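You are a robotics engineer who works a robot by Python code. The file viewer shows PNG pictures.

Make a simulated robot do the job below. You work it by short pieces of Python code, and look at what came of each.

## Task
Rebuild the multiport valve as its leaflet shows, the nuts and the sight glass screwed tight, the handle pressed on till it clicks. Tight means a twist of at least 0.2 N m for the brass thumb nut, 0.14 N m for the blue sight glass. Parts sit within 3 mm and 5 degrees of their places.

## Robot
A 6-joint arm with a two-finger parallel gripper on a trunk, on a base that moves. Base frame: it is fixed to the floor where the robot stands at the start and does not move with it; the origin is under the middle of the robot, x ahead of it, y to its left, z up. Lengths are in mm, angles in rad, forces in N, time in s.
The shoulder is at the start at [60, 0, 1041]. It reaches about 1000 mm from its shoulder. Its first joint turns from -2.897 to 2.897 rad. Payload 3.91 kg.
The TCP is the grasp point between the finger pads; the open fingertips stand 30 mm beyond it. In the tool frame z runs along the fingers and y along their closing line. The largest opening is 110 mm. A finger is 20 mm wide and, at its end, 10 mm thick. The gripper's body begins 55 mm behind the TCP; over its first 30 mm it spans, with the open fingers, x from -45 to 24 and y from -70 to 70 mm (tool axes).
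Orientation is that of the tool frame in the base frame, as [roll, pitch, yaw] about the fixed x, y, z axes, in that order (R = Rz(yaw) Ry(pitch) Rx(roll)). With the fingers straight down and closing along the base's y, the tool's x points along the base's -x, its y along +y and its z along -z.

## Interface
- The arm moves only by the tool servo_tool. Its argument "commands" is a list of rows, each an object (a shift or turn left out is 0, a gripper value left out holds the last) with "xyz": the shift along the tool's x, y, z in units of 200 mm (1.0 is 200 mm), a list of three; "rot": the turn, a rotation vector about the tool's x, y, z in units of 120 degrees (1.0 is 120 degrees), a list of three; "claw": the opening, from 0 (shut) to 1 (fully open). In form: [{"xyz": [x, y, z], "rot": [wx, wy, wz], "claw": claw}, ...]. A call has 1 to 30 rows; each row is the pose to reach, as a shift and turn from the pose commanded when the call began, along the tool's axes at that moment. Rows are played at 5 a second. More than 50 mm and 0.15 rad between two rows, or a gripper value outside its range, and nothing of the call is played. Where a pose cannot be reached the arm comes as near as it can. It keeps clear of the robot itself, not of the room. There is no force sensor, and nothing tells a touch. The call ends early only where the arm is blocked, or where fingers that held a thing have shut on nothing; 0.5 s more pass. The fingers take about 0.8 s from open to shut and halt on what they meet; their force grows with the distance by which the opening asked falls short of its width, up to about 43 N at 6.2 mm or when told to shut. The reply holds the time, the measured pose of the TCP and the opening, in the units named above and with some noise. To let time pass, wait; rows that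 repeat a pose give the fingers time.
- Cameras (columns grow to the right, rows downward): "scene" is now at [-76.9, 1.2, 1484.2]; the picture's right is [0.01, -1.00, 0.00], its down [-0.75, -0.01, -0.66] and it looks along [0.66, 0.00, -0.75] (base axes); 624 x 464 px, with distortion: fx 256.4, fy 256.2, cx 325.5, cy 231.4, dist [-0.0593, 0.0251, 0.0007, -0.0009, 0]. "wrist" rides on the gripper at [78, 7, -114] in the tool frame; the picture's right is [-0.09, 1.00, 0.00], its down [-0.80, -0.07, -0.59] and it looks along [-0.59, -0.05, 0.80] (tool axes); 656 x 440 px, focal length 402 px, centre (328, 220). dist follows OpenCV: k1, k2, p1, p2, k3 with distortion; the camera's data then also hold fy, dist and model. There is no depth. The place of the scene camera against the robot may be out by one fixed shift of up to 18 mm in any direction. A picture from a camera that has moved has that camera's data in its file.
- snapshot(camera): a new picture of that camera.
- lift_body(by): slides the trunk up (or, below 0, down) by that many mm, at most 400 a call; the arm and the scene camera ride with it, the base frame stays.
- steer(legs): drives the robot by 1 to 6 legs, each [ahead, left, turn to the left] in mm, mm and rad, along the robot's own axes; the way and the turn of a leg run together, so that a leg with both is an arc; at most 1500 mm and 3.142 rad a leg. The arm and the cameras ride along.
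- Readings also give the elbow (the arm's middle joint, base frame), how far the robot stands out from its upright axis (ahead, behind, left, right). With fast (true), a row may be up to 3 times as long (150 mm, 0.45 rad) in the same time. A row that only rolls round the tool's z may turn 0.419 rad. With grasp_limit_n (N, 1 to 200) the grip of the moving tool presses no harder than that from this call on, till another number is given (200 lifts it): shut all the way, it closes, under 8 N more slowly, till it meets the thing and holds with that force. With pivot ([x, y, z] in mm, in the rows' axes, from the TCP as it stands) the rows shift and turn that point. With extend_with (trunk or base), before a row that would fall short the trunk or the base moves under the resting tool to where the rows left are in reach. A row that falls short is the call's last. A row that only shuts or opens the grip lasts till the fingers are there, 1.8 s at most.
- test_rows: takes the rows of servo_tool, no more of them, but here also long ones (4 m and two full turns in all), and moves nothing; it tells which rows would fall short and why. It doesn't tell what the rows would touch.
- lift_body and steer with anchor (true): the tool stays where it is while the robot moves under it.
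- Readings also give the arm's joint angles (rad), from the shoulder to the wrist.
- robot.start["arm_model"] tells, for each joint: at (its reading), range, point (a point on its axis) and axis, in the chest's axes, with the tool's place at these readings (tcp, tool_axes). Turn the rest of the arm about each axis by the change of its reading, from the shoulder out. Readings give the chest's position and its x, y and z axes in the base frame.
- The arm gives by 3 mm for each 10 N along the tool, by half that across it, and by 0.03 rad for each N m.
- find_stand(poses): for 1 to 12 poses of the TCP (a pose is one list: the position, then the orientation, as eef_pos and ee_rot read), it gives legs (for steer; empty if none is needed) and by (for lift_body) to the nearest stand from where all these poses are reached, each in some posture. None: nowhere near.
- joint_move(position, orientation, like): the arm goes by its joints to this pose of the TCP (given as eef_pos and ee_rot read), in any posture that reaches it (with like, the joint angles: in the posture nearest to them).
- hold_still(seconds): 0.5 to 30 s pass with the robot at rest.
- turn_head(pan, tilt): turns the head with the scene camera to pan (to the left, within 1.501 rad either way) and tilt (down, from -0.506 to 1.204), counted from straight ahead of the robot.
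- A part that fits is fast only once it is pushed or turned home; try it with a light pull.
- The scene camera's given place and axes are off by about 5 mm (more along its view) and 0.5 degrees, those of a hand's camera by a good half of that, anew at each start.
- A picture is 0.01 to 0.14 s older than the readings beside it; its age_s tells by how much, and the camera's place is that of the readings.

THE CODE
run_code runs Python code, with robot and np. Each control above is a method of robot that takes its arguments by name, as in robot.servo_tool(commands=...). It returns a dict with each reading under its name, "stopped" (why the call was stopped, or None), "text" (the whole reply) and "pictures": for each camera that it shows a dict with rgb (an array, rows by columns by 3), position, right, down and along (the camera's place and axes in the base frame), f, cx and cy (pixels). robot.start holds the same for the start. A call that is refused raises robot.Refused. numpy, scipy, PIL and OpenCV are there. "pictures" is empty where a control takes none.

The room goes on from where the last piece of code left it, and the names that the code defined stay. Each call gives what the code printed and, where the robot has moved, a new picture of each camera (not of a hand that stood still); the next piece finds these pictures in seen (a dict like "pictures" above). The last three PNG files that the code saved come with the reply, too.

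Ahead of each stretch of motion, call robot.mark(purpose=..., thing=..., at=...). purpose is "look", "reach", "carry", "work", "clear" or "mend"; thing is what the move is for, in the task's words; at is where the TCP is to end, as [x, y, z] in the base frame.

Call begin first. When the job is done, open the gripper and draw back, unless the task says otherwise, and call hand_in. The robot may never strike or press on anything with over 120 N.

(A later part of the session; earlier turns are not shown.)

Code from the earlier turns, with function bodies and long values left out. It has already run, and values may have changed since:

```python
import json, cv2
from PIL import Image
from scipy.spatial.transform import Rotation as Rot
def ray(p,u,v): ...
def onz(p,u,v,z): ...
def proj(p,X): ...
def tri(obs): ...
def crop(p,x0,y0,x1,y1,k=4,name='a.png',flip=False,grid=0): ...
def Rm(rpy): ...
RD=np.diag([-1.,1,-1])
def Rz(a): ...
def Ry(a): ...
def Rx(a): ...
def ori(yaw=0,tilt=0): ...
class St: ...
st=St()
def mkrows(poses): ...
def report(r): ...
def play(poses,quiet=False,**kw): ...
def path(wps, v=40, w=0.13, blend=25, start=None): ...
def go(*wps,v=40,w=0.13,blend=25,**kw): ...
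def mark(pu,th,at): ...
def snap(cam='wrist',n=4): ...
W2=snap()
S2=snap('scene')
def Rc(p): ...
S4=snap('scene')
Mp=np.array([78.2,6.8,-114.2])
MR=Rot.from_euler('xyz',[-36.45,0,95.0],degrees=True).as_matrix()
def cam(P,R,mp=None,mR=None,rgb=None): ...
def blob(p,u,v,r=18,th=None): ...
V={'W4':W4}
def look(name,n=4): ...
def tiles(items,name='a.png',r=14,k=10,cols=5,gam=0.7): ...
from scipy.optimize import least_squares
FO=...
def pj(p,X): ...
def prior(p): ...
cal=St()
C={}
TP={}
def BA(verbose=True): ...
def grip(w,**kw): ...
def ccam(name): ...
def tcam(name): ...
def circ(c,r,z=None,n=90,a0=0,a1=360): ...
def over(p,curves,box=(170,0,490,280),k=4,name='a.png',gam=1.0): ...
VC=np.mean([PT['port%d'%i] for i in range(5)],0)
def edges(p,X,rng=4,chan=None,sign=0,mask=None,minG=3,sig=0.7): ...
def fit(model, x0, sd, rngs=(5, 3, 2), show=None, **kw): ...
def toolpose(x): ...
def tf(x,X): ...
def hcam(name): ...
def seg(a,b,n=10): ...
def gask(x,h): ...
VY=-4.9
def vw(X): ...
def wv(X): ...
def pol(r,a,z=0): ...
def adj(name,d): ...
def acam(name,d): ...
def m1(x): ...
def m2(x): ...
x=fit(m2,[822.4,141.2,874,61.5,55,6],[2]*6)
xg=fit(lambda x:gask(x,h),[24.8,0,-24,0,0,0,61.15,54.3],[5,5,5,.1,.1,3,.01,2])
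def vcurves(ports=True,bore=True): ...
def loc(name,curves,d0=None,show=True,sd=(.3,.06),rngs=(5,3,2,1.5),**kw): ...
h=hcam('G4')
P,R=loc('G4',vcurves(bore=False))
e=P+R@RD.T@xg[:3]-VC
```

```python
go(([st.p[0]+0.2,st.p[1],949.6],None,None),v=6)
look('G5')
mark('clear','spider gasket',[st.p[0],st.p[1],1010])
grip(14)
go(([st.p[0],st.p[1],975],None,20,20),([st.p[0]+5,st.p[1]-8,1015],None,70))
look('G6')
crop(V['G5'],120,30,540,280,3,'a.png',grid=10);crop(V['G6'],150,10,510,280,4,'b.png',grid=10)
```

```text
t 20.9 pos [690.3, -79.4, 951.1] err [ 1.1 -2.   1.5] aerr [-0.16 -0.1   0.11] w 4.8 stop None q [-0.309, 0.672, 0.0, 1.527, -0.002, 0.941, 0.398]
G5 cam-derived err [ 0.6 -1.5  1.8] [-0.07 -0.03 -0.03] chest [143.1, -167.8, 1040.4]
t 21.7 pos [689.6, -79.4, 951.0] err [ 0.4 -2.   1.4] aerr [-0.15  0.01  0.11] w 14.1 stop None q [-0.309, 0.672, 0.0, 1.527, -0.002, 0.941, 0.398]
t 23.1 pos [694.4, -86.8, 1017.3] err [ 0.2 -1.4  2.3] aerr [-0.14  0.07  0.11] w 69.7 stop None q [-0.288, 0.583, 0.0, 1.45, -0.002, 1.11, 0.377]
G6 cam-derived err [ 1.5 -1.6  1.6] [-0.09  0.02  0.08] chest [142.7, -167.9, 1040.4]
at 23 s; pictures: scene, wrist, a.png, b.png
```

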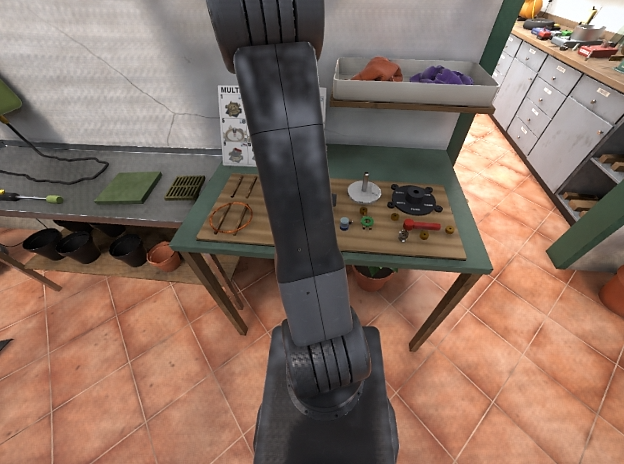

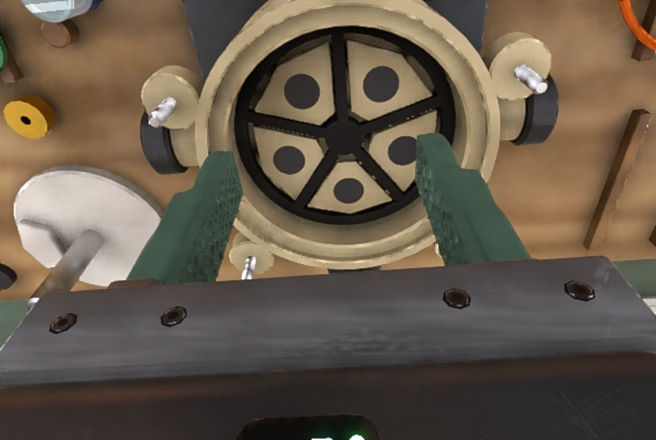

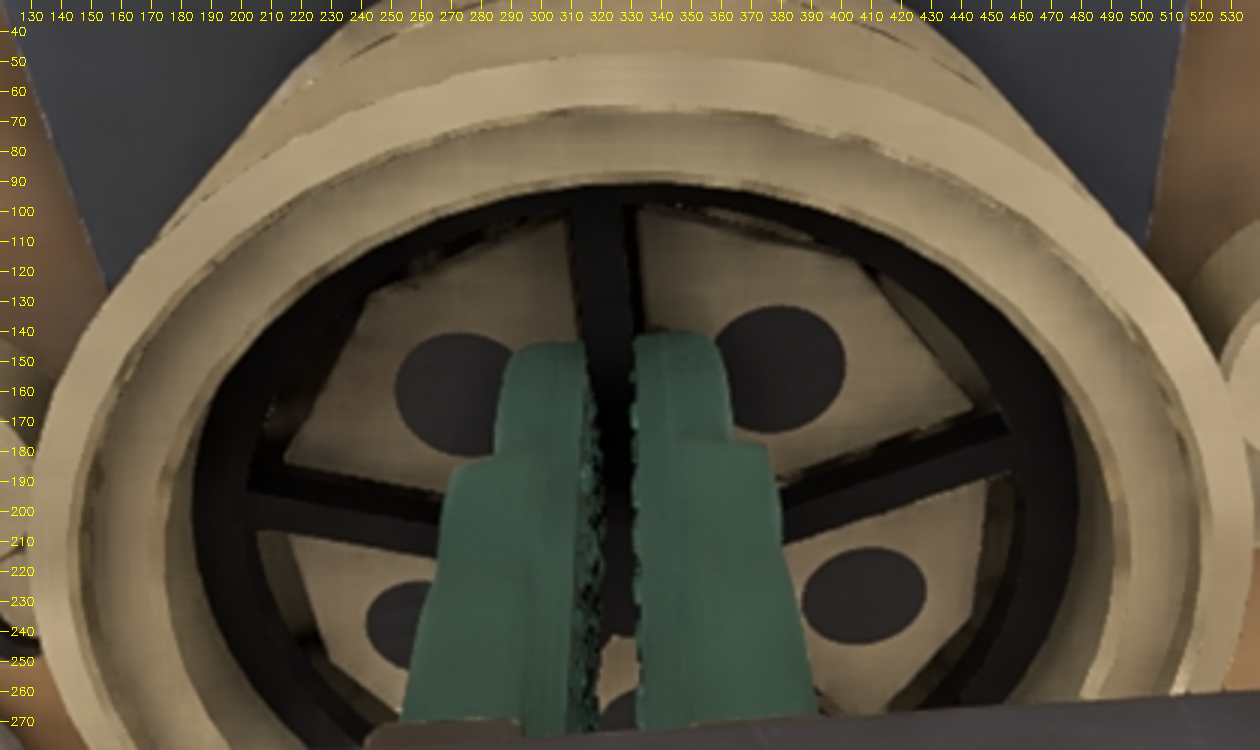

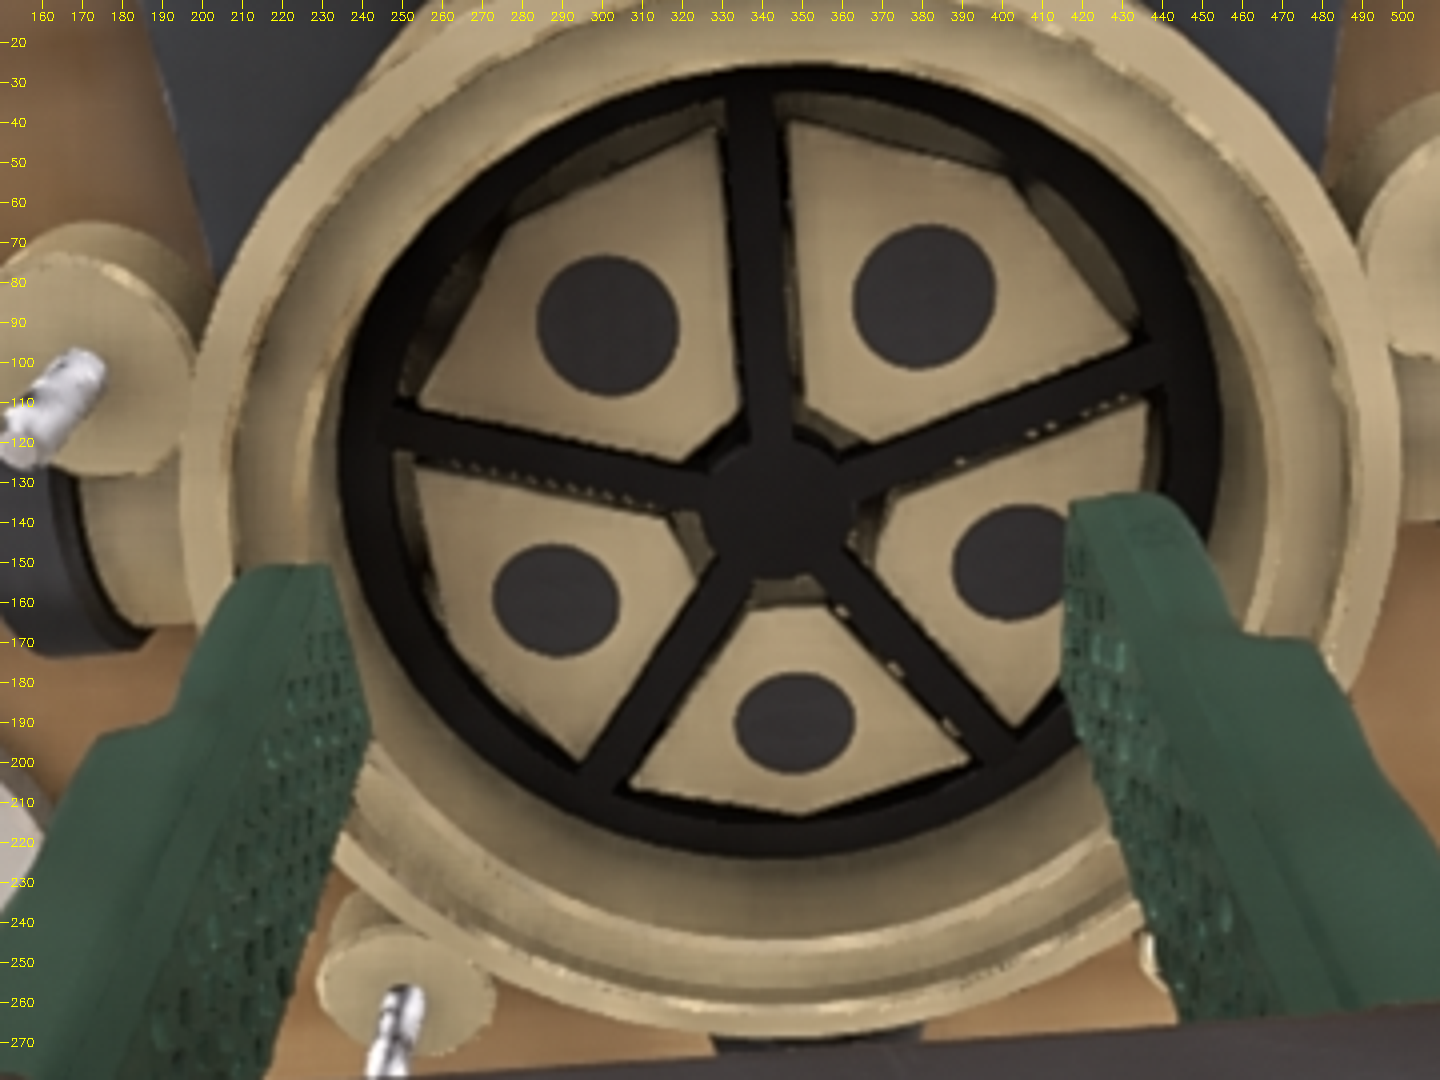

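```python
FO+=[((1,1,69.9),(416.7,135)),((1,-1,69.9),(232.3,150.6))]
def fmask(w,pad=3):
    t=cam([0,0,0],np.eye(3),cal.mp,cal.mR); m=np.zeros((440,656),np.uint8)
    for sg in(1,-1):
        y=w/2+0.8
        for pts in([[a,sg*(y+b),z] for a in(-10,10) for b in(0,10.5) for z in(30,0)],[[a,sg*(y+b),z] for a in(-10,10) for b in(0,16) for z in(5,-55)]):
            cv2.fillConvexPoly(m,cv2.convexHull(pj(t,np.array(pts,float)).round().astype(np.int32)),1)
    m=cv2.dilate(m,np.ones((2*pad+1,2*pad+1),np.uint8))
    return lambda u,v: m[np.clip(v.round().astype(int),0,439),np.clip(u.round().astype(int),0,655)]==0
for n in('W0','W1','W3','W4'): V[n]['w']=110
vs=['W1','W4','G2','G3','G4','G5','G6']; FM={n:fmask(V[n]['w']) for n in vs}; PR={n:prior(V[n]) for n in vs}
names='cx cy yaw zp Rp rp Rl af ar rl zl ro rb zb'.split()
y0=np.array([VC[0],VC[1],VY,920,35,9.2,88,115.1,45.1,13,946,75.8,61.6,940])
mx0=np.r_[cal.mp-Mp,Rot.from_matrix(cal.mR@MR.T).as_rotvec()*100,-0.25,0.8,0]
def full(x):
    cx,cy,yaw,zp,Rp,rp,Rl,af,ar,rl,zl,ro,rb,zb=x[9:23]; mp=Mp+x[:3]; mR=Rot.from_rotvec(x[3:6]/100).as_matrix()@MR; out=[]; Q=Rz(yaw).T
    for i,n in enumerate(vs):
        d=x[23+6*i:29+6*i]; c=cam(PR[n][0]+d[:3],Rot.from_rotvec(np.radians(d[3:])).as_matrix()@PR[n][1],mp,mR,V[n]['rgb']); L=[]
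        for a in (range(0,360,72) if n in('W1','W4','G6') else (144,216,72,288) if n=='G5' else (144,216)): L.append(circ(pol(Rp,a),rp,zp,20))
        for sg in(1,-1):
            L+=[circ(pol(Rl,sg*af),rl,zl,12,sg*75,sg*(100 if n=='W1' else 130)),circ(pol(Rl,sg*af),rl,zl,10,sg*-35,sg*(-15 if n=='W1' else 10)),circ([0,0],ro,zl,15,sg*58,sg*78)]
            if n in('W1','W4','G6'): L.append(circ(pol(Rl,sg*ar),rl,zl,10,sg*50,sg*100))
        if n in('W1','W4','G6'): L.append(circ([0,0],ro,zl,20,-25,25))
        if n not in('W1','G3'): L.append(circ([0,0],rb,zb,20,150,210))
        out+=[(c,X@Q+[cx,cy,0],n) for X in L]
    return out,mp,mR
x=np.r_[mx0,y0,np.zeros(6*len(vs))]
for rg in(4,2.5,1.5):
    Es=[edges(c,X,rg,mask=FM[n]) for c,X,n in full(x)[0]]
    def f(x):
        M,mp,mR=full(x); t=cam([0,0,0],np.eye(3),mp,mR)
        e=np.concatenate([((pj(c,X)-E)*nn).sum(1)[ok] for (c,X,n),(E,nn,ok) in zip(M,Es)]); e=np.sign(e)*np.sqrt(np.log1p((e/.5)**2))*.5/0.9
        return np.r_[e,x[:3]/2.5,x[3:6]/0.3,x[6:9]/[.7,1,.3],((pj(t,np.array([[a*(10+x[6]),b*(w/2+x[7]),30+x[8]] for (a,b,w),_ in FO]))-[uv for _,uv in FO])/0.5).ravel(),(x[23:].reshape(-1,6)/[.5,.5,.5,.08,.08,.08]).ravel()]
    so=least_squares(f,x,max_nfev=12); x=so.x
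sd=np.sqrt(np.diag(np.linalg.inv(so.jac.T@so.jac)))
print(so.cost,x[:9].round(2),sd[:9].round(2)); print(dict(zip(names,x[9:23].round(2).tolist())),sd[9:23].round(2)); print(x[23:].reshape(-1,6).round(2))
xfull=x.copy()
```

```text
42.5087448394859 [-0.67  0.72  2.43 -0.16 -0.21  0.23 -0.29  0.77 -0.05] [0.4  0.23 0.57 0.11 0.17 0.15 0.1  0.15 0.3 ]
{'cx': 716.36, 'cy': -81.17, 'yaw': -4.72, 'zp': 919.99, 'Rp': 35.05, 'rp': 9.33, 'Rl': 88.36, 'af': 115.1, 'ar': 45.2, 'rl': 13.03, 'zl': 945.47, 'ro': 76.31, 'rb': 61.79, 'zb': 939.37} [0.49 0.24 0.09 0.78 0.11 0.04 0.26 0.15 0.17 0.08 0.76 0.27 0.28 1.06]
[[-0.11 -0.27 -0.2  -0.    0.01 -0.05]
 [ 0.84  0.33  0.51  0.01 -0.07  0.03]
 [-0.15  0.44 -0.07  0.01  0.01  0.04]
 [-0.54  0.52 -0.18  0.02  0.03 -0.  ]
 [-0.5  -0.04 -0.13  0.01  0.   -0.03]
 [ 0.42 -0.14  0.1  -0.   -0.    0.01]
 [ 0.05 -0.85 -0.02 -0.03 -0.   -0.02]]
at 23 s; pictures: none, as the robot has not moved
```

```python
M,mp,mR=full(xfull); cal.mp,cal.mR=mp,mR
for c,X,n in M: C[n]=c
VC=np.array([716.36,-81.17,920.0]);VY=-4.72
LUG=[pol(88.36,a,945.5) for a in(115.1,-115.1,45.2,-45.2)]
def vcurves(rear=False,bore=True,rim=True,front=True):
    L=[]
    for i,sg in enumerate((1,-1)):
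        if front: L+=[circ(LUG[i],13.03,None,20,sg*70,sg*135),circ(LUG[i],13.03,None,12,sg*-35,sg*10)]
        if rim: L+=[circ([0,0],76.3,945.5,20,sg*58,sg*78)]
        if rear: L.append(circ(LUG[2+i],13.03,None,14,sg*40,sg*110))
    if rear: L.append(circ([0,0],76.3,945.5,20,-25,25))
    if bore: L.append(circ([0,0],61.8,939.4,30,150,210))
    return [vw(X) for X in L]
def m3(x):
    L=[circ([0,0,0],61.2,0,40,-110,50),circ([0,0,0],61.2,0,12,85,110),circ([0,0,0],54.4,0,12,150,172),circ([0,0,0],54.4,0,12,188,210),circ([0,0,0],x[6],0,8,-15,15)]
    return [(C['G6'],vw(tf(x,X))) for X in L]
fit(m3,[0,0,922,0,0,0,11],[2,2,5,2,2,.01,3],mask=FM['G6'])
def m4(x):
    return [(C['G6'],circ(x,x[3],None,25,-95,-50)),(C['W4'],circ(x,x[3],None,25,-160,-120)),(C['W1'],circ(x,x[3],None,25,-130,-110)),(C['G6'],circ(x,x[3],None,25,-150,-110)),
     (C['G6'],circ(x,x[3],x[4],25,100,185)),(C['W4'],circ(x,x[3],x[4],25,130,185)),(C['W1'],circ(x,x[3],x[4],25,110,200)),(C['G6'],circ(x,x[3],None,15,-30,5))][1:]
print(onz(C['G6'],92,238,870),onz(C['W1'],126,170,870),onz(C['W4'],90,219,870))
xr=fit(m4,[795,-303,869,60,861],[5]*5,rngs=(6,4,3,2))
over(C['G6'],[circ(xr,xr[3]),circ(xr,xr[3],xr[4]),circ(xr,9),circ(xr,9,950)],(0,150,220,320),6)
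over(C['W4'],[circ(xr,xr[3]),circ(xr,xr[3],xr[4]),circ(xr,9),circ(xr,9,950)],(0,140,220,300),6,'b.png')
```

```text
fit [ -0.47   0.05 920.47  -0.57   0.12   0.    15.39] n 82 med 0.12
[ 792.52076845 -302.91076459  870.        ] [ 797.05956911 -305.16714092  870.        ] [ 791.11904798 -303.43292707  870.        ]
fit [ 788.79 -297.99  871.07   60.61  870.92] n 148 med 0.11
at 23 s; pictures: a.png, b.png
```

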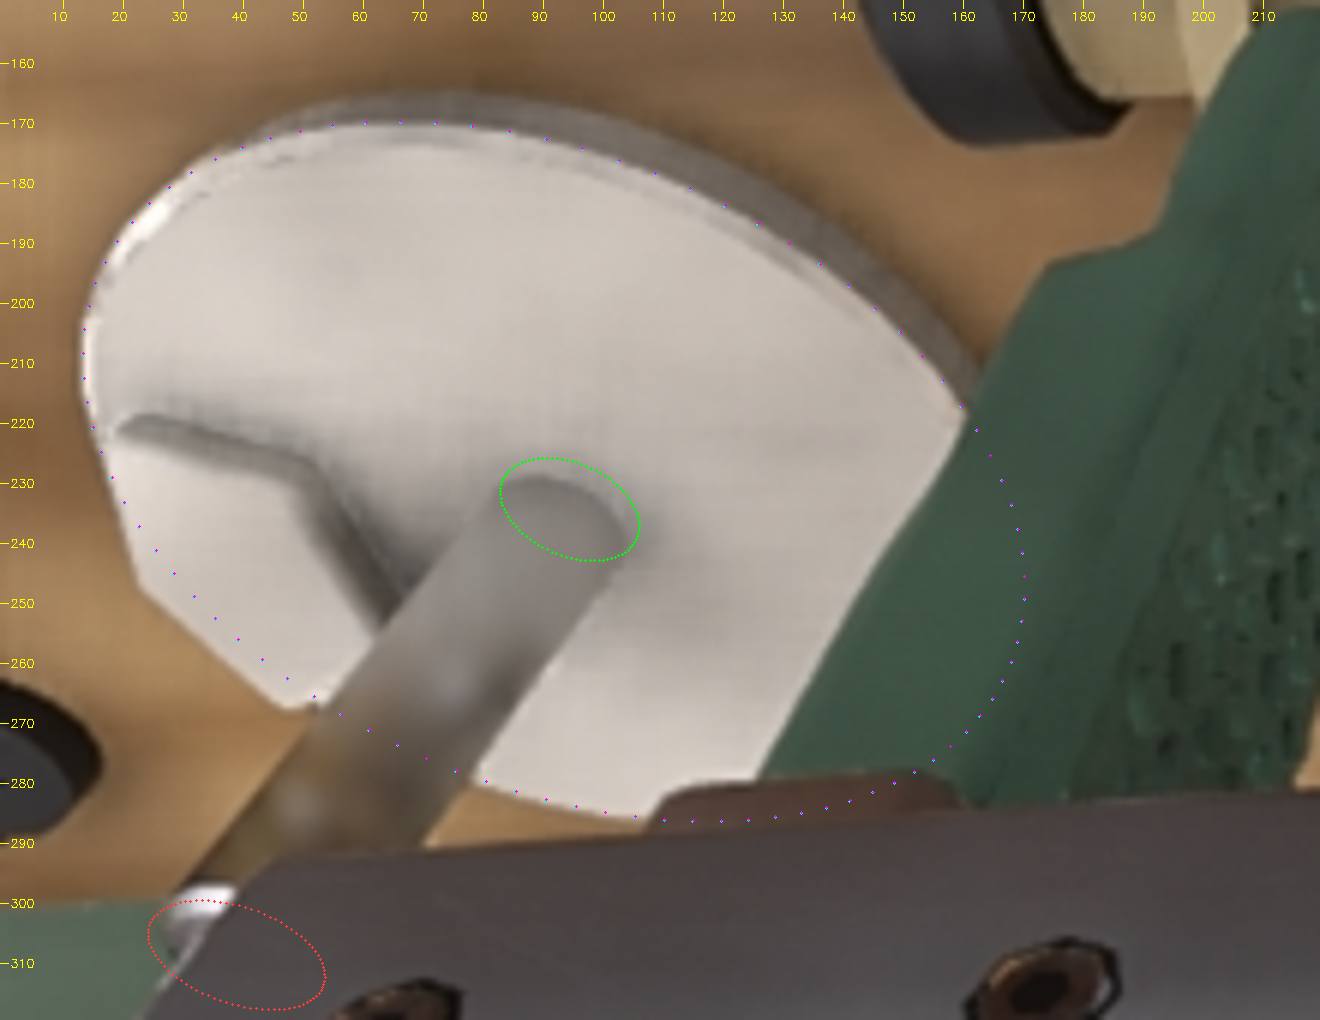

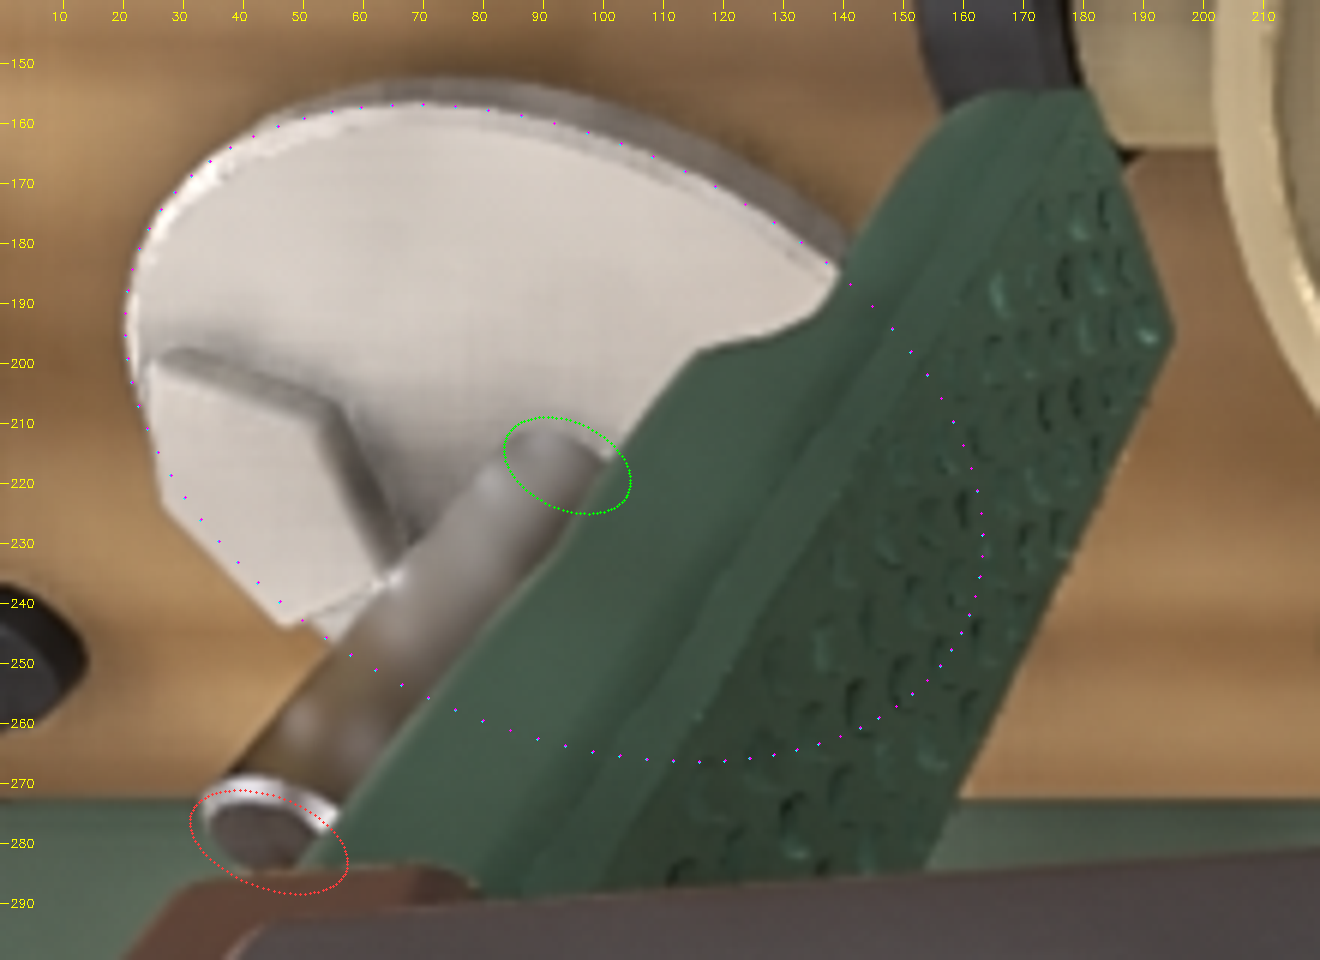

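```python
def s2(a,b): return (320+a/6-.5,60+b/6-.5)
def s4(a,b): return (320+a/5-.5,40+b/5-.5)
kn=[([686.5,-286.5,878.4],s2(512,738),s4(218,847)),([788.8,-298,949],s2(521,546),s4(232,668)),([637,-294,875],s2(541,794),s4(238,906))]
for X,a,b in kn: print(tri([(S2,*a),(S4,*b)])[0]-X)
def scam(p,x):
    q=dict(p); q['position']=p['position']+x[:3]; R=Rot.from_rotvec(np.radians(x[3:])).as_matrix()
    for k in('right','down','along'): q[k]=R@p[k]
    return q
kn4=[([821.6,141.1,876],(243,184))]
so=least_squares(lambda x:np.r_[np.concatenate([np.r_[proj(scam(S2,x),X)[0]-a,proj(scam(S4,x),X)[0]-b] for X,a,b in kn])/.4,x[:3]/10,x[3:]/.5],np.zeros(6)); print(so.x,so.fun.round(1)); xs=so.x
A,B=scam(S2,xs),scam(S4,xs)
print('shelf',tri([(B,330,106),(A,376.5,89.5)]),tri([(B,498,85),(A,528,70.3)]),tri([(B,*s4(80,200)),(A,*s2(365,40))]))
for n,a,b in[('lid hole',(786,646),(481,759)),('nutB',(685,768),(376,878)),('nutC',(853,853),(523,971)),('nutD',(987,829),(652,942)),('spring',(745,858),(422,968)),('handle',(765,797),(445,912)),('hend',(932,817),(603,930)),('lidlug',(905,736),(594,842))]:
    print(n,tri([(A,*s2(*a)),(B,*s4(*b))]))
```

```text
[-11.42952575   2.8593406   26.7198281 ]
[-15.56996029   4.573648    27.84174005]
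[-11.26701025   1.96258976  26.69036241]
[  6.69242519  -5.11060006 -14.68157807   0.41858105   0.30458323   0.02988531] [-0.4 -0.1  0.7  0.4  0.   0.1  1.  -0.3 -0.9  0.2 -0.4 -0.2  0.7 -0.5 -1.5  0.8  0.6  0.1]
shelf (array([ 894.34796054, -174.54392068, 1128.38725437]), [0.37, 0.37]) (array([ 888.89591916, -673.99246656, 1197.11901429]), [1.45, 1.45]) (array([ 975.66951317, -192.08774725, 1179.84265882]), [0.45, 0.45])
lid hole (array([ 744.37557373, -466.68657573,  907.52986449]), [0.28, 0.28])
nutB (array([ 656.16848613, -385.47662841,  880.78352129]), [0.57, 0.57])
nutC (array([ 575.44274946, -459.95402657,  884.65382815]), [0.72, 0.72])
nutD (array([ 600.55466893, -548.67898716,  882.45360073]), [0.38, 0.38])
spring (array([ 588.34998328, -405.11759018,  870.1032051 ]), [0.87, 0.87])
handle (array([ 619.3402873 , -420.64689625,  888.955512  ]), [0.09, 0.09])
hend (array([ 612.33092554, -521.36988209,  880.76196762]), [0.01, 0.01])
lidlug (array([ 709.19901894, -548.15742923,  864.61603327]), [0.01, 0.01])
at 23 s; pictures: none, as the robot has not moved
```

```python
mark('reach','rotor',[789,-298,938])
go(([745,-230,1020],ori(VY),70),([778,-296,990],None,60),blend=40)
look('R0');c=ccam('R0')
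over(c,[circ(xr,xr[3]),circ(xr,8,873),circ(xr,8,947)])
crop(W2,435,5,540,85,12,'b.png',grid=5)
crop(W2,330,10,435,90,12,'c.png',grid=5)
```

```text
t 25.5 pos [779.4, -296.2, 991.6] err [ 1.4 -0.2  1.6] aerr [-0.26  0.02 -0.07] w 60.7 stop None q [0.11, 0.792, 0.0, 1.164, -0.003, 1.183, -0.023]
R0 cam-derived err [1.4 0.1 0.1] [-0.18 -0.01 -0.06] chest [144.2, -169.0, 1042.0]
at 26 s; pictures: scene, wrist, a.png, b.png, c.png
```

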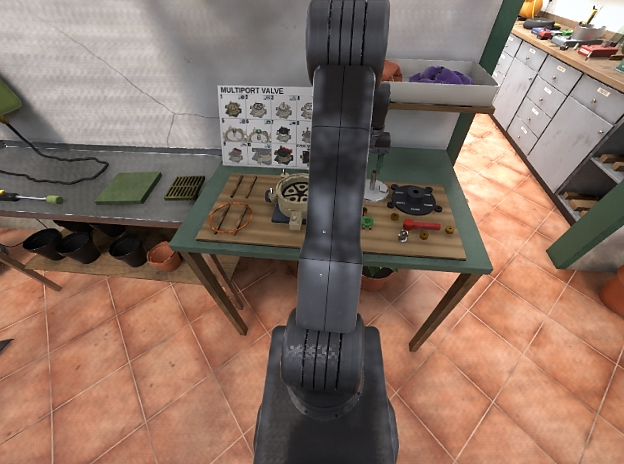

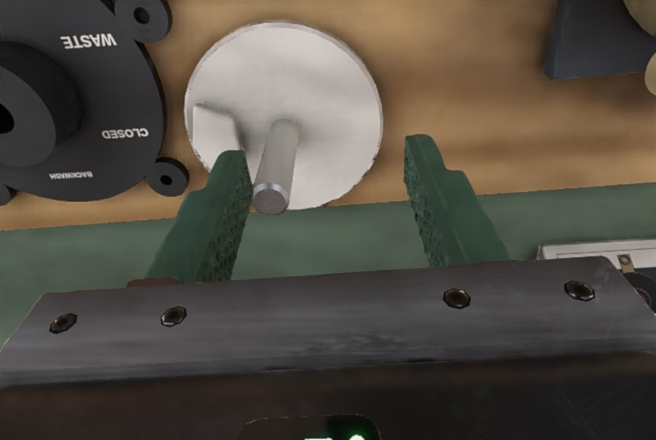

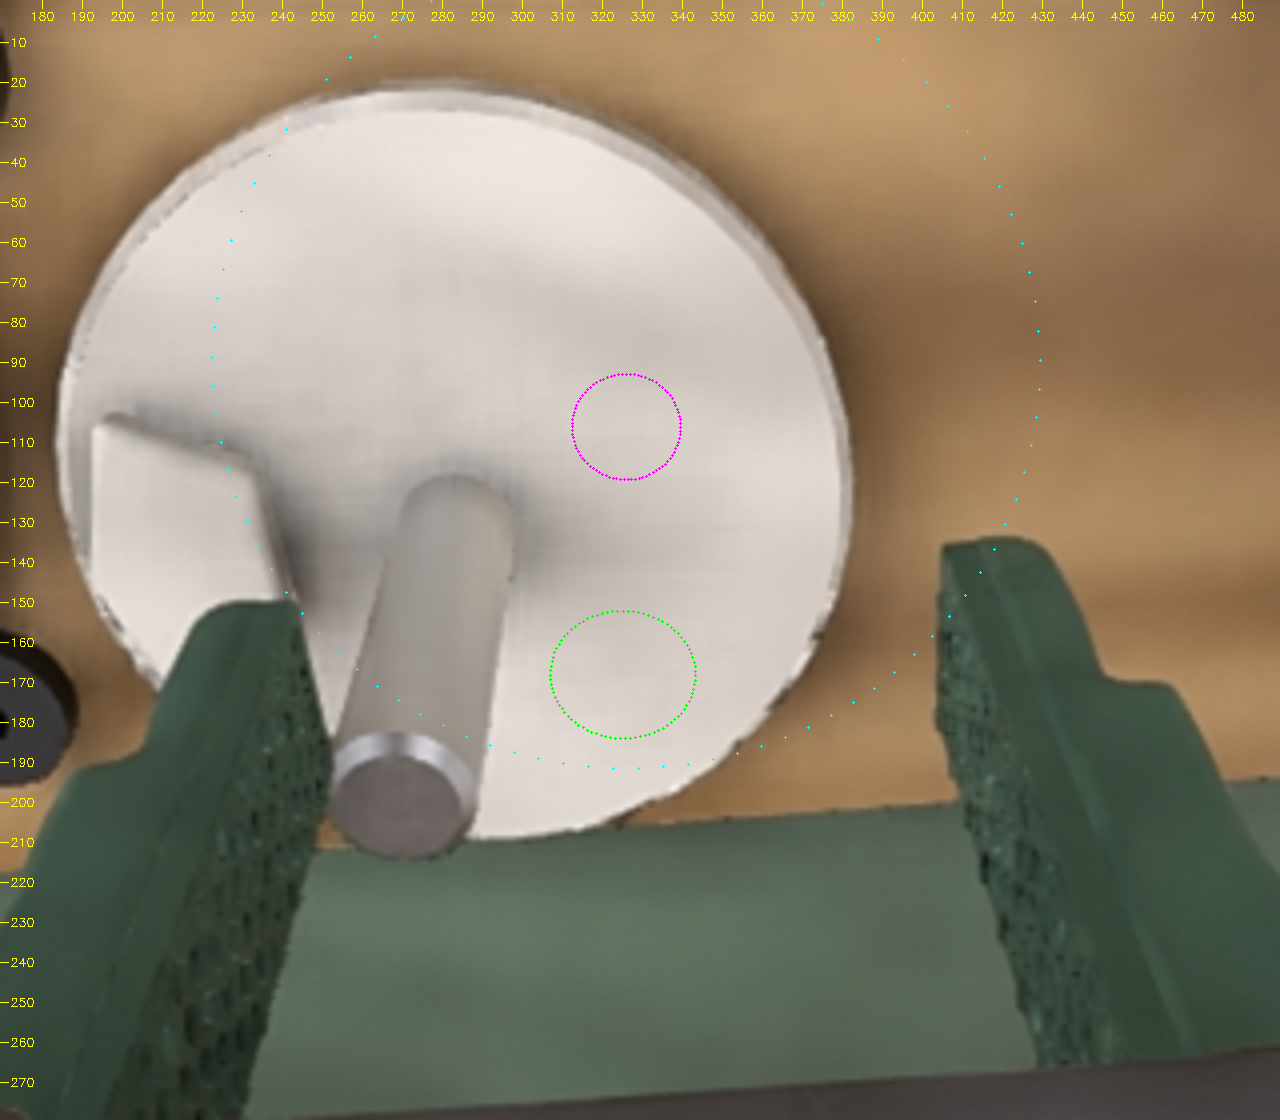

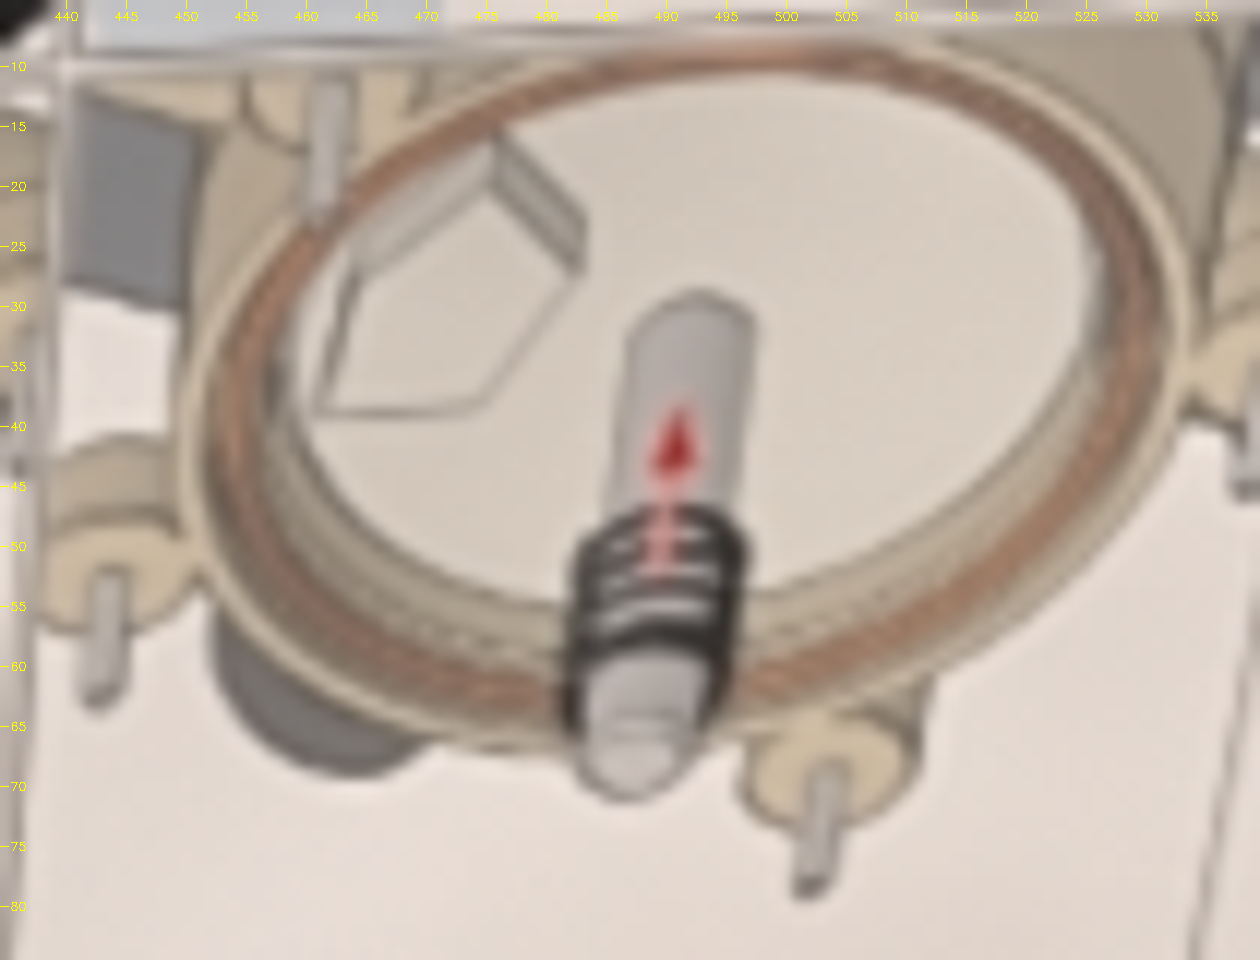

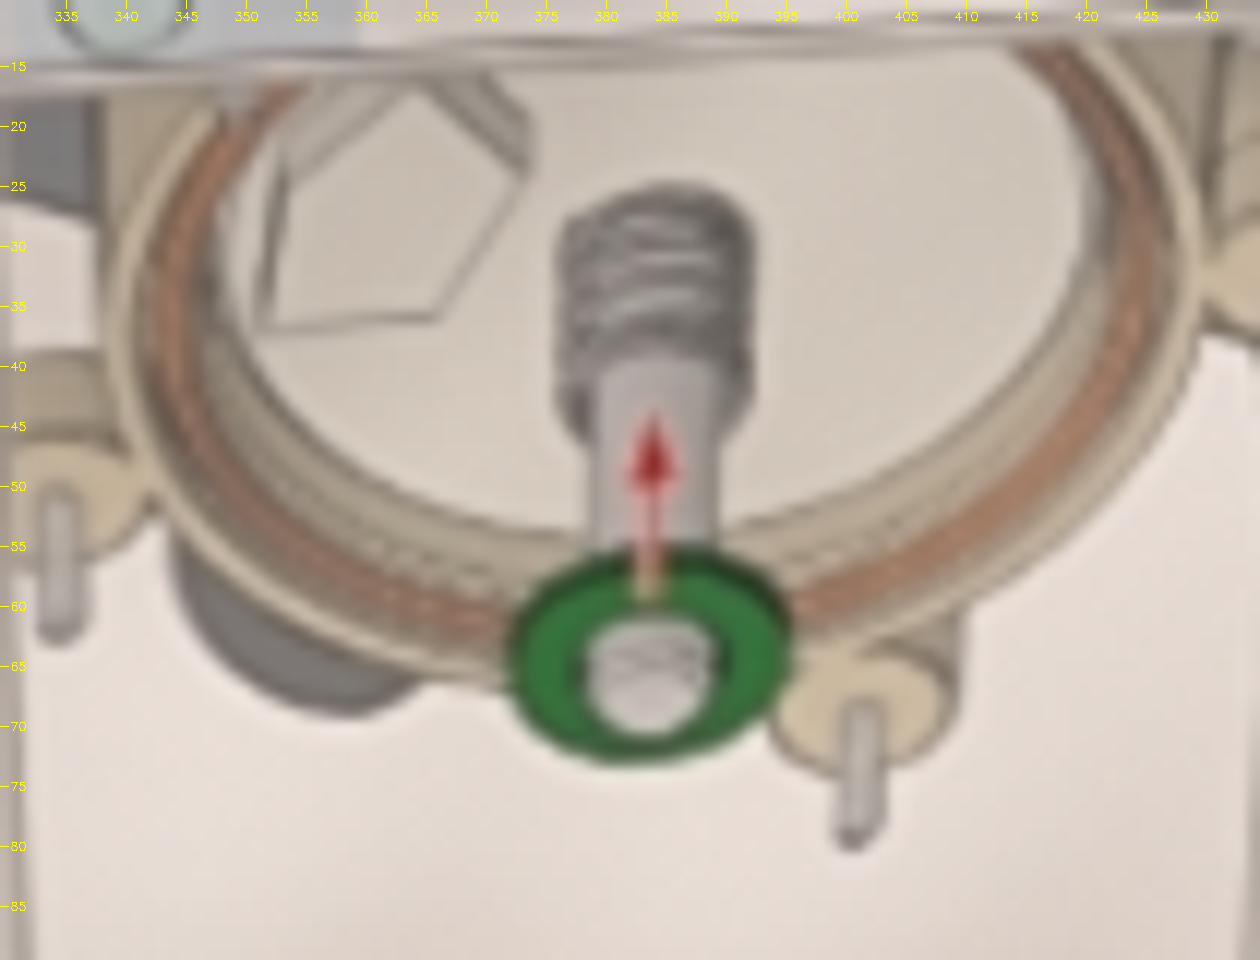

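```python
S5=snap('scene')
a=np.array(Image.fromarray(S4['rgb'][90:270,330:480]).resize((750,900),Image.BICUBIC));b=np.array(Image.fromarray(S5['rgb'][90:270,330:480]).resize((750,900),Image.BICUBIC))
Image.fromarray(np.hstack([a,b])).save('b.png')
c=C['R0']
def m5(x): return [(c,circ(x,x[3],None,60,-20,250))]
print(onz(c,284,130,873))
xr2=fit(m5,[*onz(c,284,130,873)[:2],871,60.6],[5,5,.01,2],rngs=(8,4,2),mask=fmask(60.7))
for z in(945,949,953): print(onz(c,268.7,201,z))
print('lid lugs',tri([(c,167.5,180),(C['W1'],63.5,185)]),tri([(c,141,16),(C['W1'],37,139)]))
# raised block, before and now
B0=[tri([(C['G6'],*a),(C['W4'],*b),(C['W1'],*d)]) for a,b,d in[((19,222),(24.5,200),(84,160.5)),((48.5,230),(51.5,210),(101,164.5)),((22.5,247.5),(26.5,223.5),(86,173.5)),((47,268),(47,244),(100.5,183))]]
for X,e in B0: d=X[:2]-xr[:2]; print(X.round(1),e,np.hypot(*d).round(1),np.degrees(np.arctan2(d[1],d[0])).round(1))
zb=np.mean([X[2] for X,e in B0])
for uv in[(192.7,106),(229.5,118),(192.5,146)]:
    d=onz(c,*uv,zb)[:2]-xr2[:2]; print(np.hypot(*d).round(1),np.degrees(np.arctan2(d[1],d[0])).round(1))
over(c,[circ(xr2,xr2[3]),circ(xr2,8,873),circ(xr2,8,947),circ(xr2,6.5,949)])
```

```text
[ 798.93738059 -325.91749245  873.        ]
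fit [ 799.27 -326.04  871.     60.41] n 58 med 0.21
[ 802.47025315 -327.61553164  945.        ]
[ 799.93894892 -326.44806918  949.        ]
[ 797.40764468 -325.28060672  953.        ]
lid lugs (array([ 821.89665151, -413.94796874,  868.57461474]), [1.09, 1.09]) (array([ 725.06724684, -386.41196079,  868.33784977]), [0.35, 0.35])
[ 762.2 -344.1  877.7] [0.39, 0.48, 0.19] 53.2 -120.0
[ 775.1 -328.2  875.6] [0.11, 0.18, 0.08] 33.1 -114.4
[ 783.8 -352.7  881.8] [0.22, 0.61, 0.44] 54.9 -95.2
[ 807.9 -346.2  881.5] [0.47, 0.29, 0.19] 51.9 -68.4
53.6 -119.2
32.3 -119.0
56.3 -92.4
at 26 s; pictures: b.png, a.png
```

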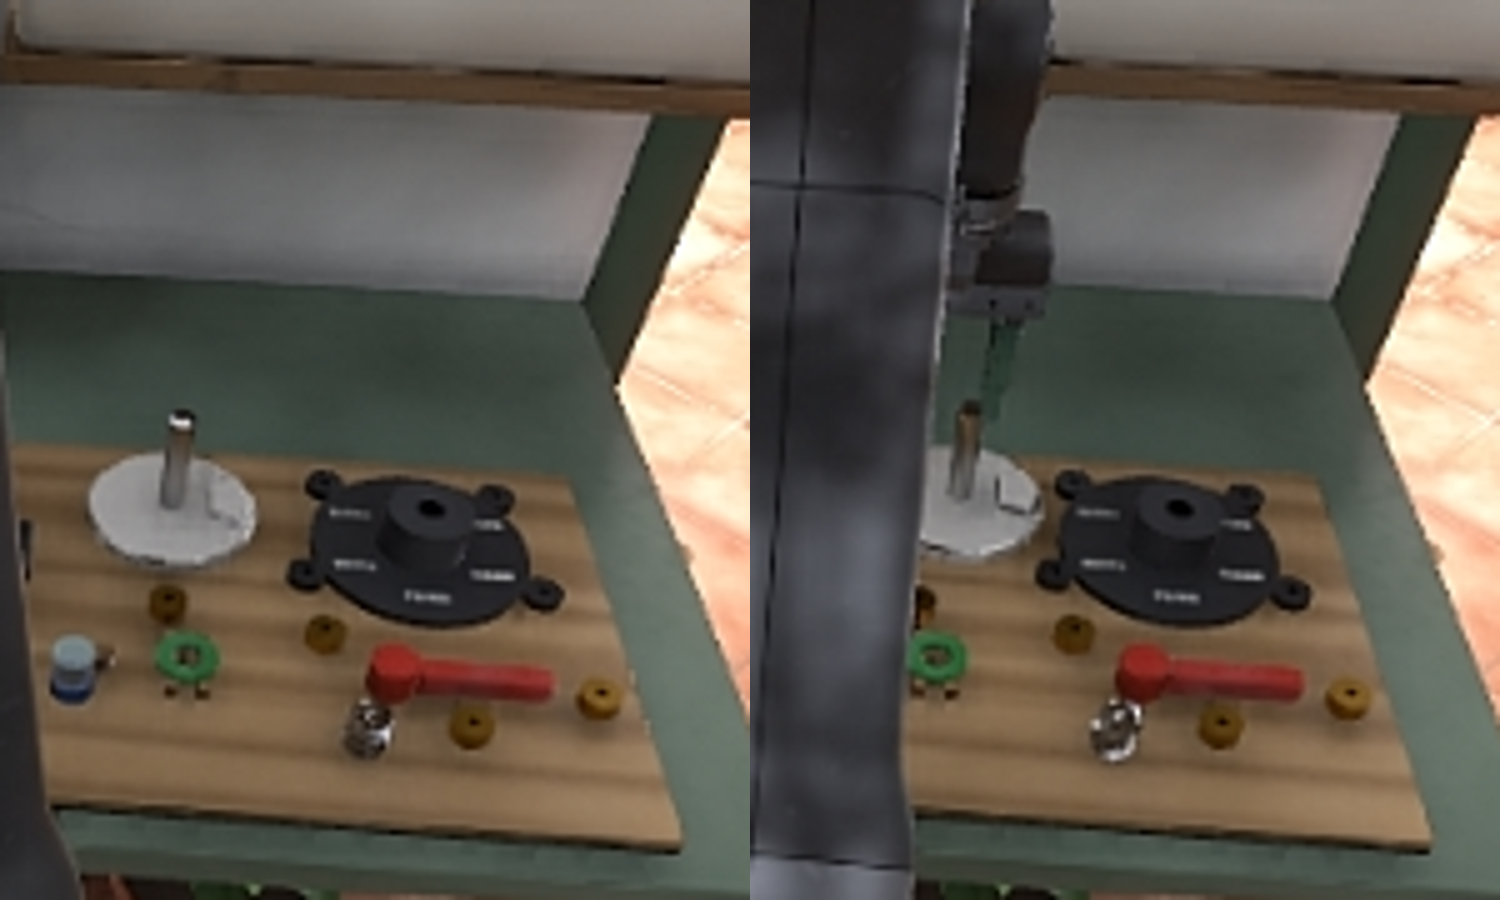

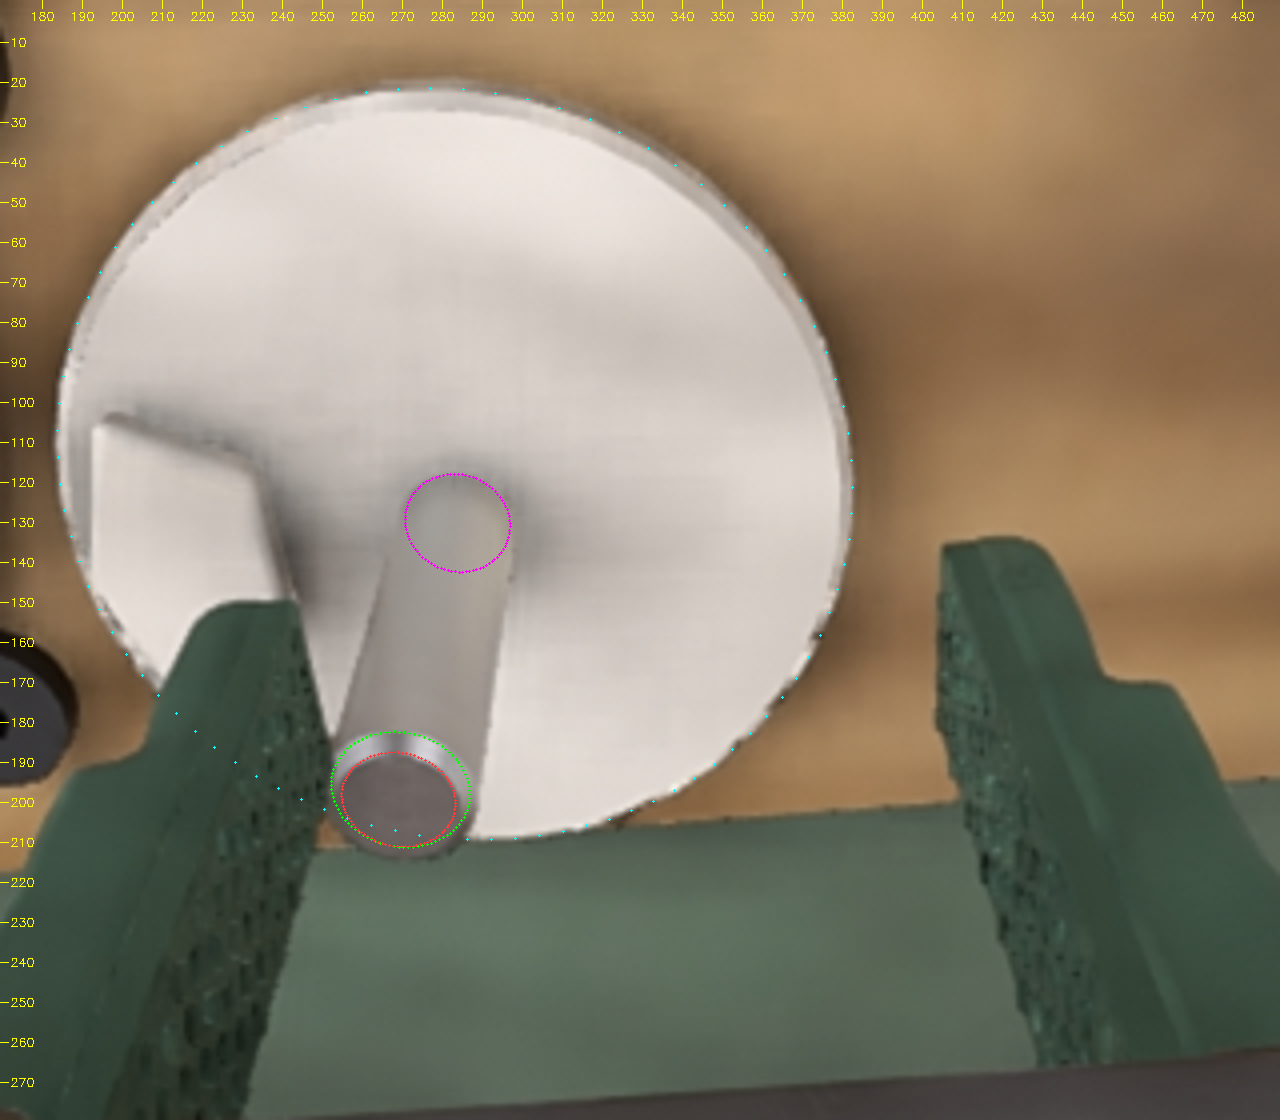

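```python
mark('reach','rotor',[799,-326,938])
go(([798,-325.6,986],None,50),([798.2,-325.8,938],None,30),v=22,blend=10)
look('R1');h=hcam('R1')
def rot(x,h): return [(h,tf(x,circ([0,0,0],60.5,0,90,-150,150)))]
xr=fit(lambda x:rot(x,h),[0,0,871-st.p[2],0,0,0],[5,5,1,.1,.1,.01],rngs=(8,4,2),mask=fmask(30))
over(h,[rot(xr,h)[0][1],tf(xr,circ([0,0,0],8,2)),tf(xr,circ([0,0,0],8,76))])
```

```text
t 27.1 pos [801.0, -326.9, 938.1] err [ 2.8 -1.1  0.1] aerr [-0.26  0.02 -0.01] w 29.8 stop None q [0.155, 0.913, 0.0, 1.1, -0.003, 1.127, -0.068]
R1 cam-derived err [3.1 0.2 1.5] [-0.18 -0.   -0.06] chest [144.3, -169.2, 1042.0]
fit [ -1.34  -0.17 -67.5    0.01   0.     0.  ] n 56 med 0.12
at 27 s; pictures: scene, wrist, a.png
```

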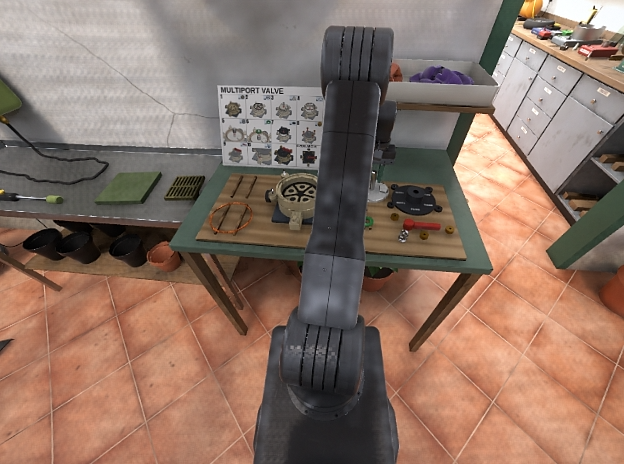

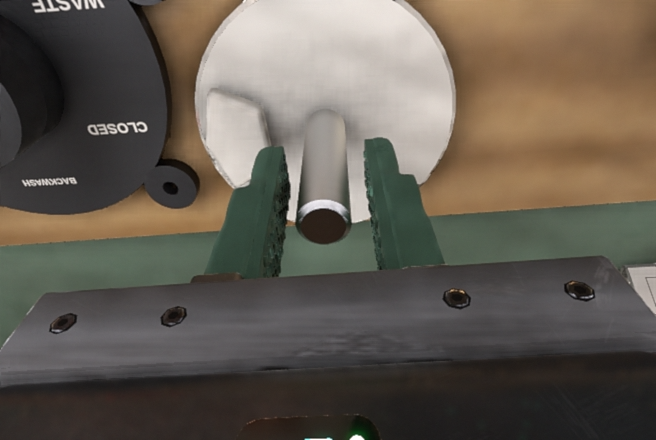

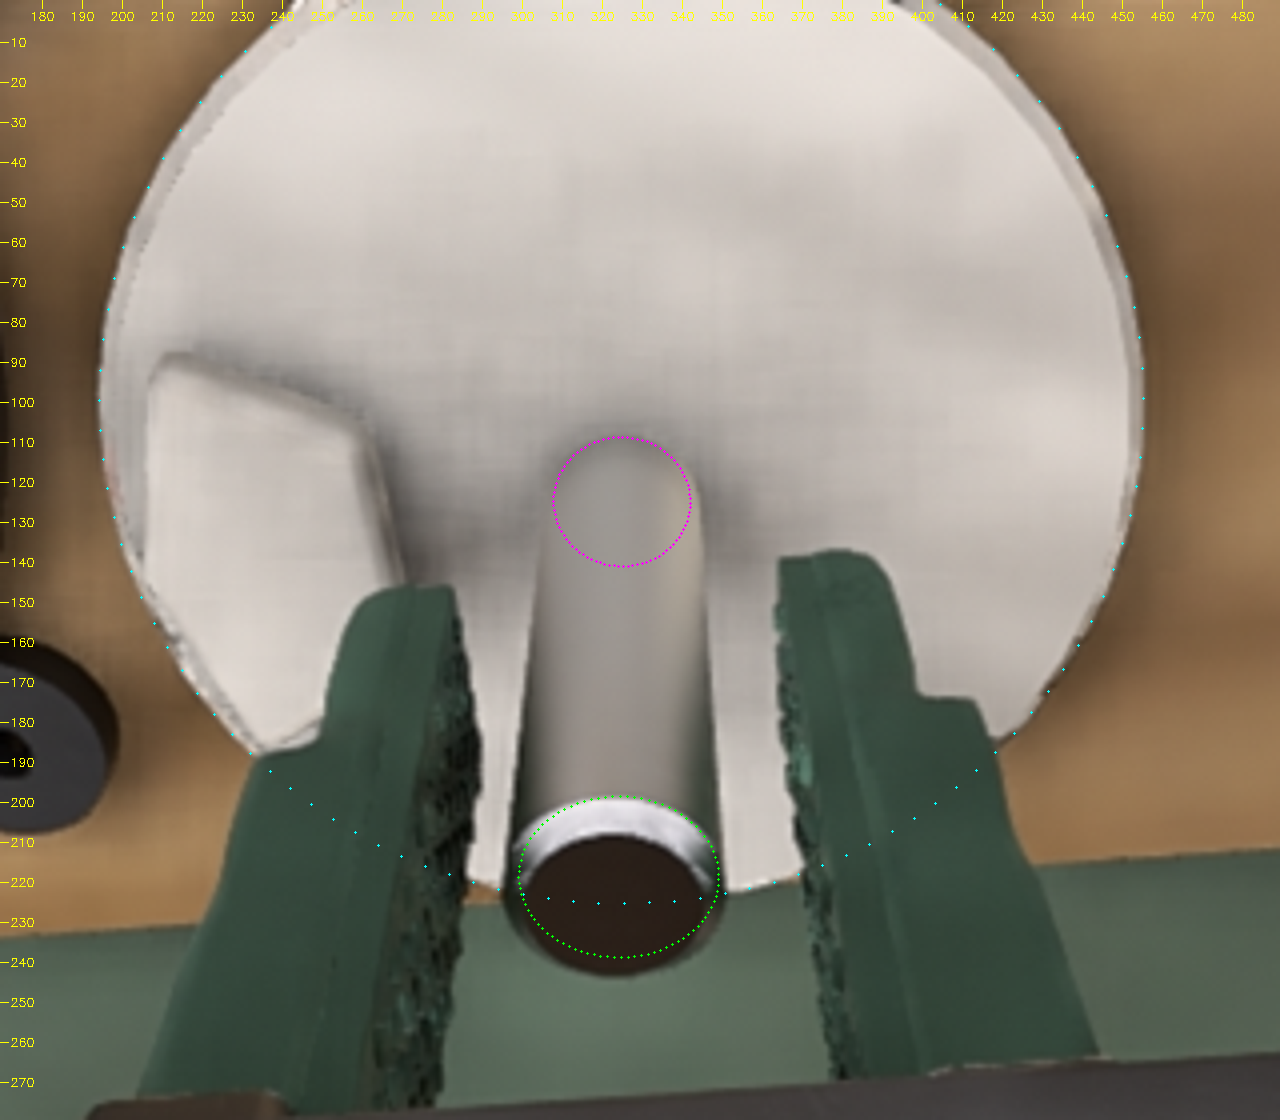

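```python
grip(0,grasp_limit_n=30)
mark('carry','rotor',[717,-81,997])
off=np.array([1.3,-1.0,0])
P=VC-Rz(VY)@[xr[0],0,0]-off
go(([797,-325,975],None,None,25),([765,-280,1062],None,None),([P[0],P[1],1062],None,None),([P[0],P[1],1024],None,None,18),blend=22)
look('R2');h=hcam('R2')
xr=fit(lambda x:rot(x,h),xr,[5,5,1,.1,.1,.01],rngs=(4,2),mask=fmask(16))
P,R=loc('R2',vcurves(rear=True,bore=False),mask=fmask(16)); e=P+R@RD.T@xr[:3]-VC; print(e)
```

```text
t 28.3 pos [800.9, -327.3, 938.1] err [ 2.7 -1.5  0.1] aerr [-0.14  0.07 -0.01] w 17.7 stop None q [0.155, 0.913, 0.0, 1.098, -0.003, 1.129, -0.068]
t 32.0 pos [717.8, -81.0, 1024.6] err [ 1.4 -0.7  0.6] aerr [-0.14  0.07 -0.01] w 17.7 stop None q [-0.288, 0.618, 0.0, 1.365, -0.002, 1.159, 0.374]
R2 cam-derived err [ 2.4 -1.5  1.1] [-0.17  0.07  0.06] chest [142.8, -169.0, 1040.9]
fit [ -1.52   0.16 -67.3    0.01  -0.     0.  ] n 58 med 0.11
fit [-0.66  0.37 -0.32  0.   -0.   -0.02] n 117 med 0.15
R2 true [ 717.62  -81.01 1024.51] minus cmd [ 1.22 -0.73  0.51] [-0.15  0.06  0.01]
[-0.32022009  0.25790963 37.206176  ]
at 32 s; pictures: scene, wrist, a.png
```

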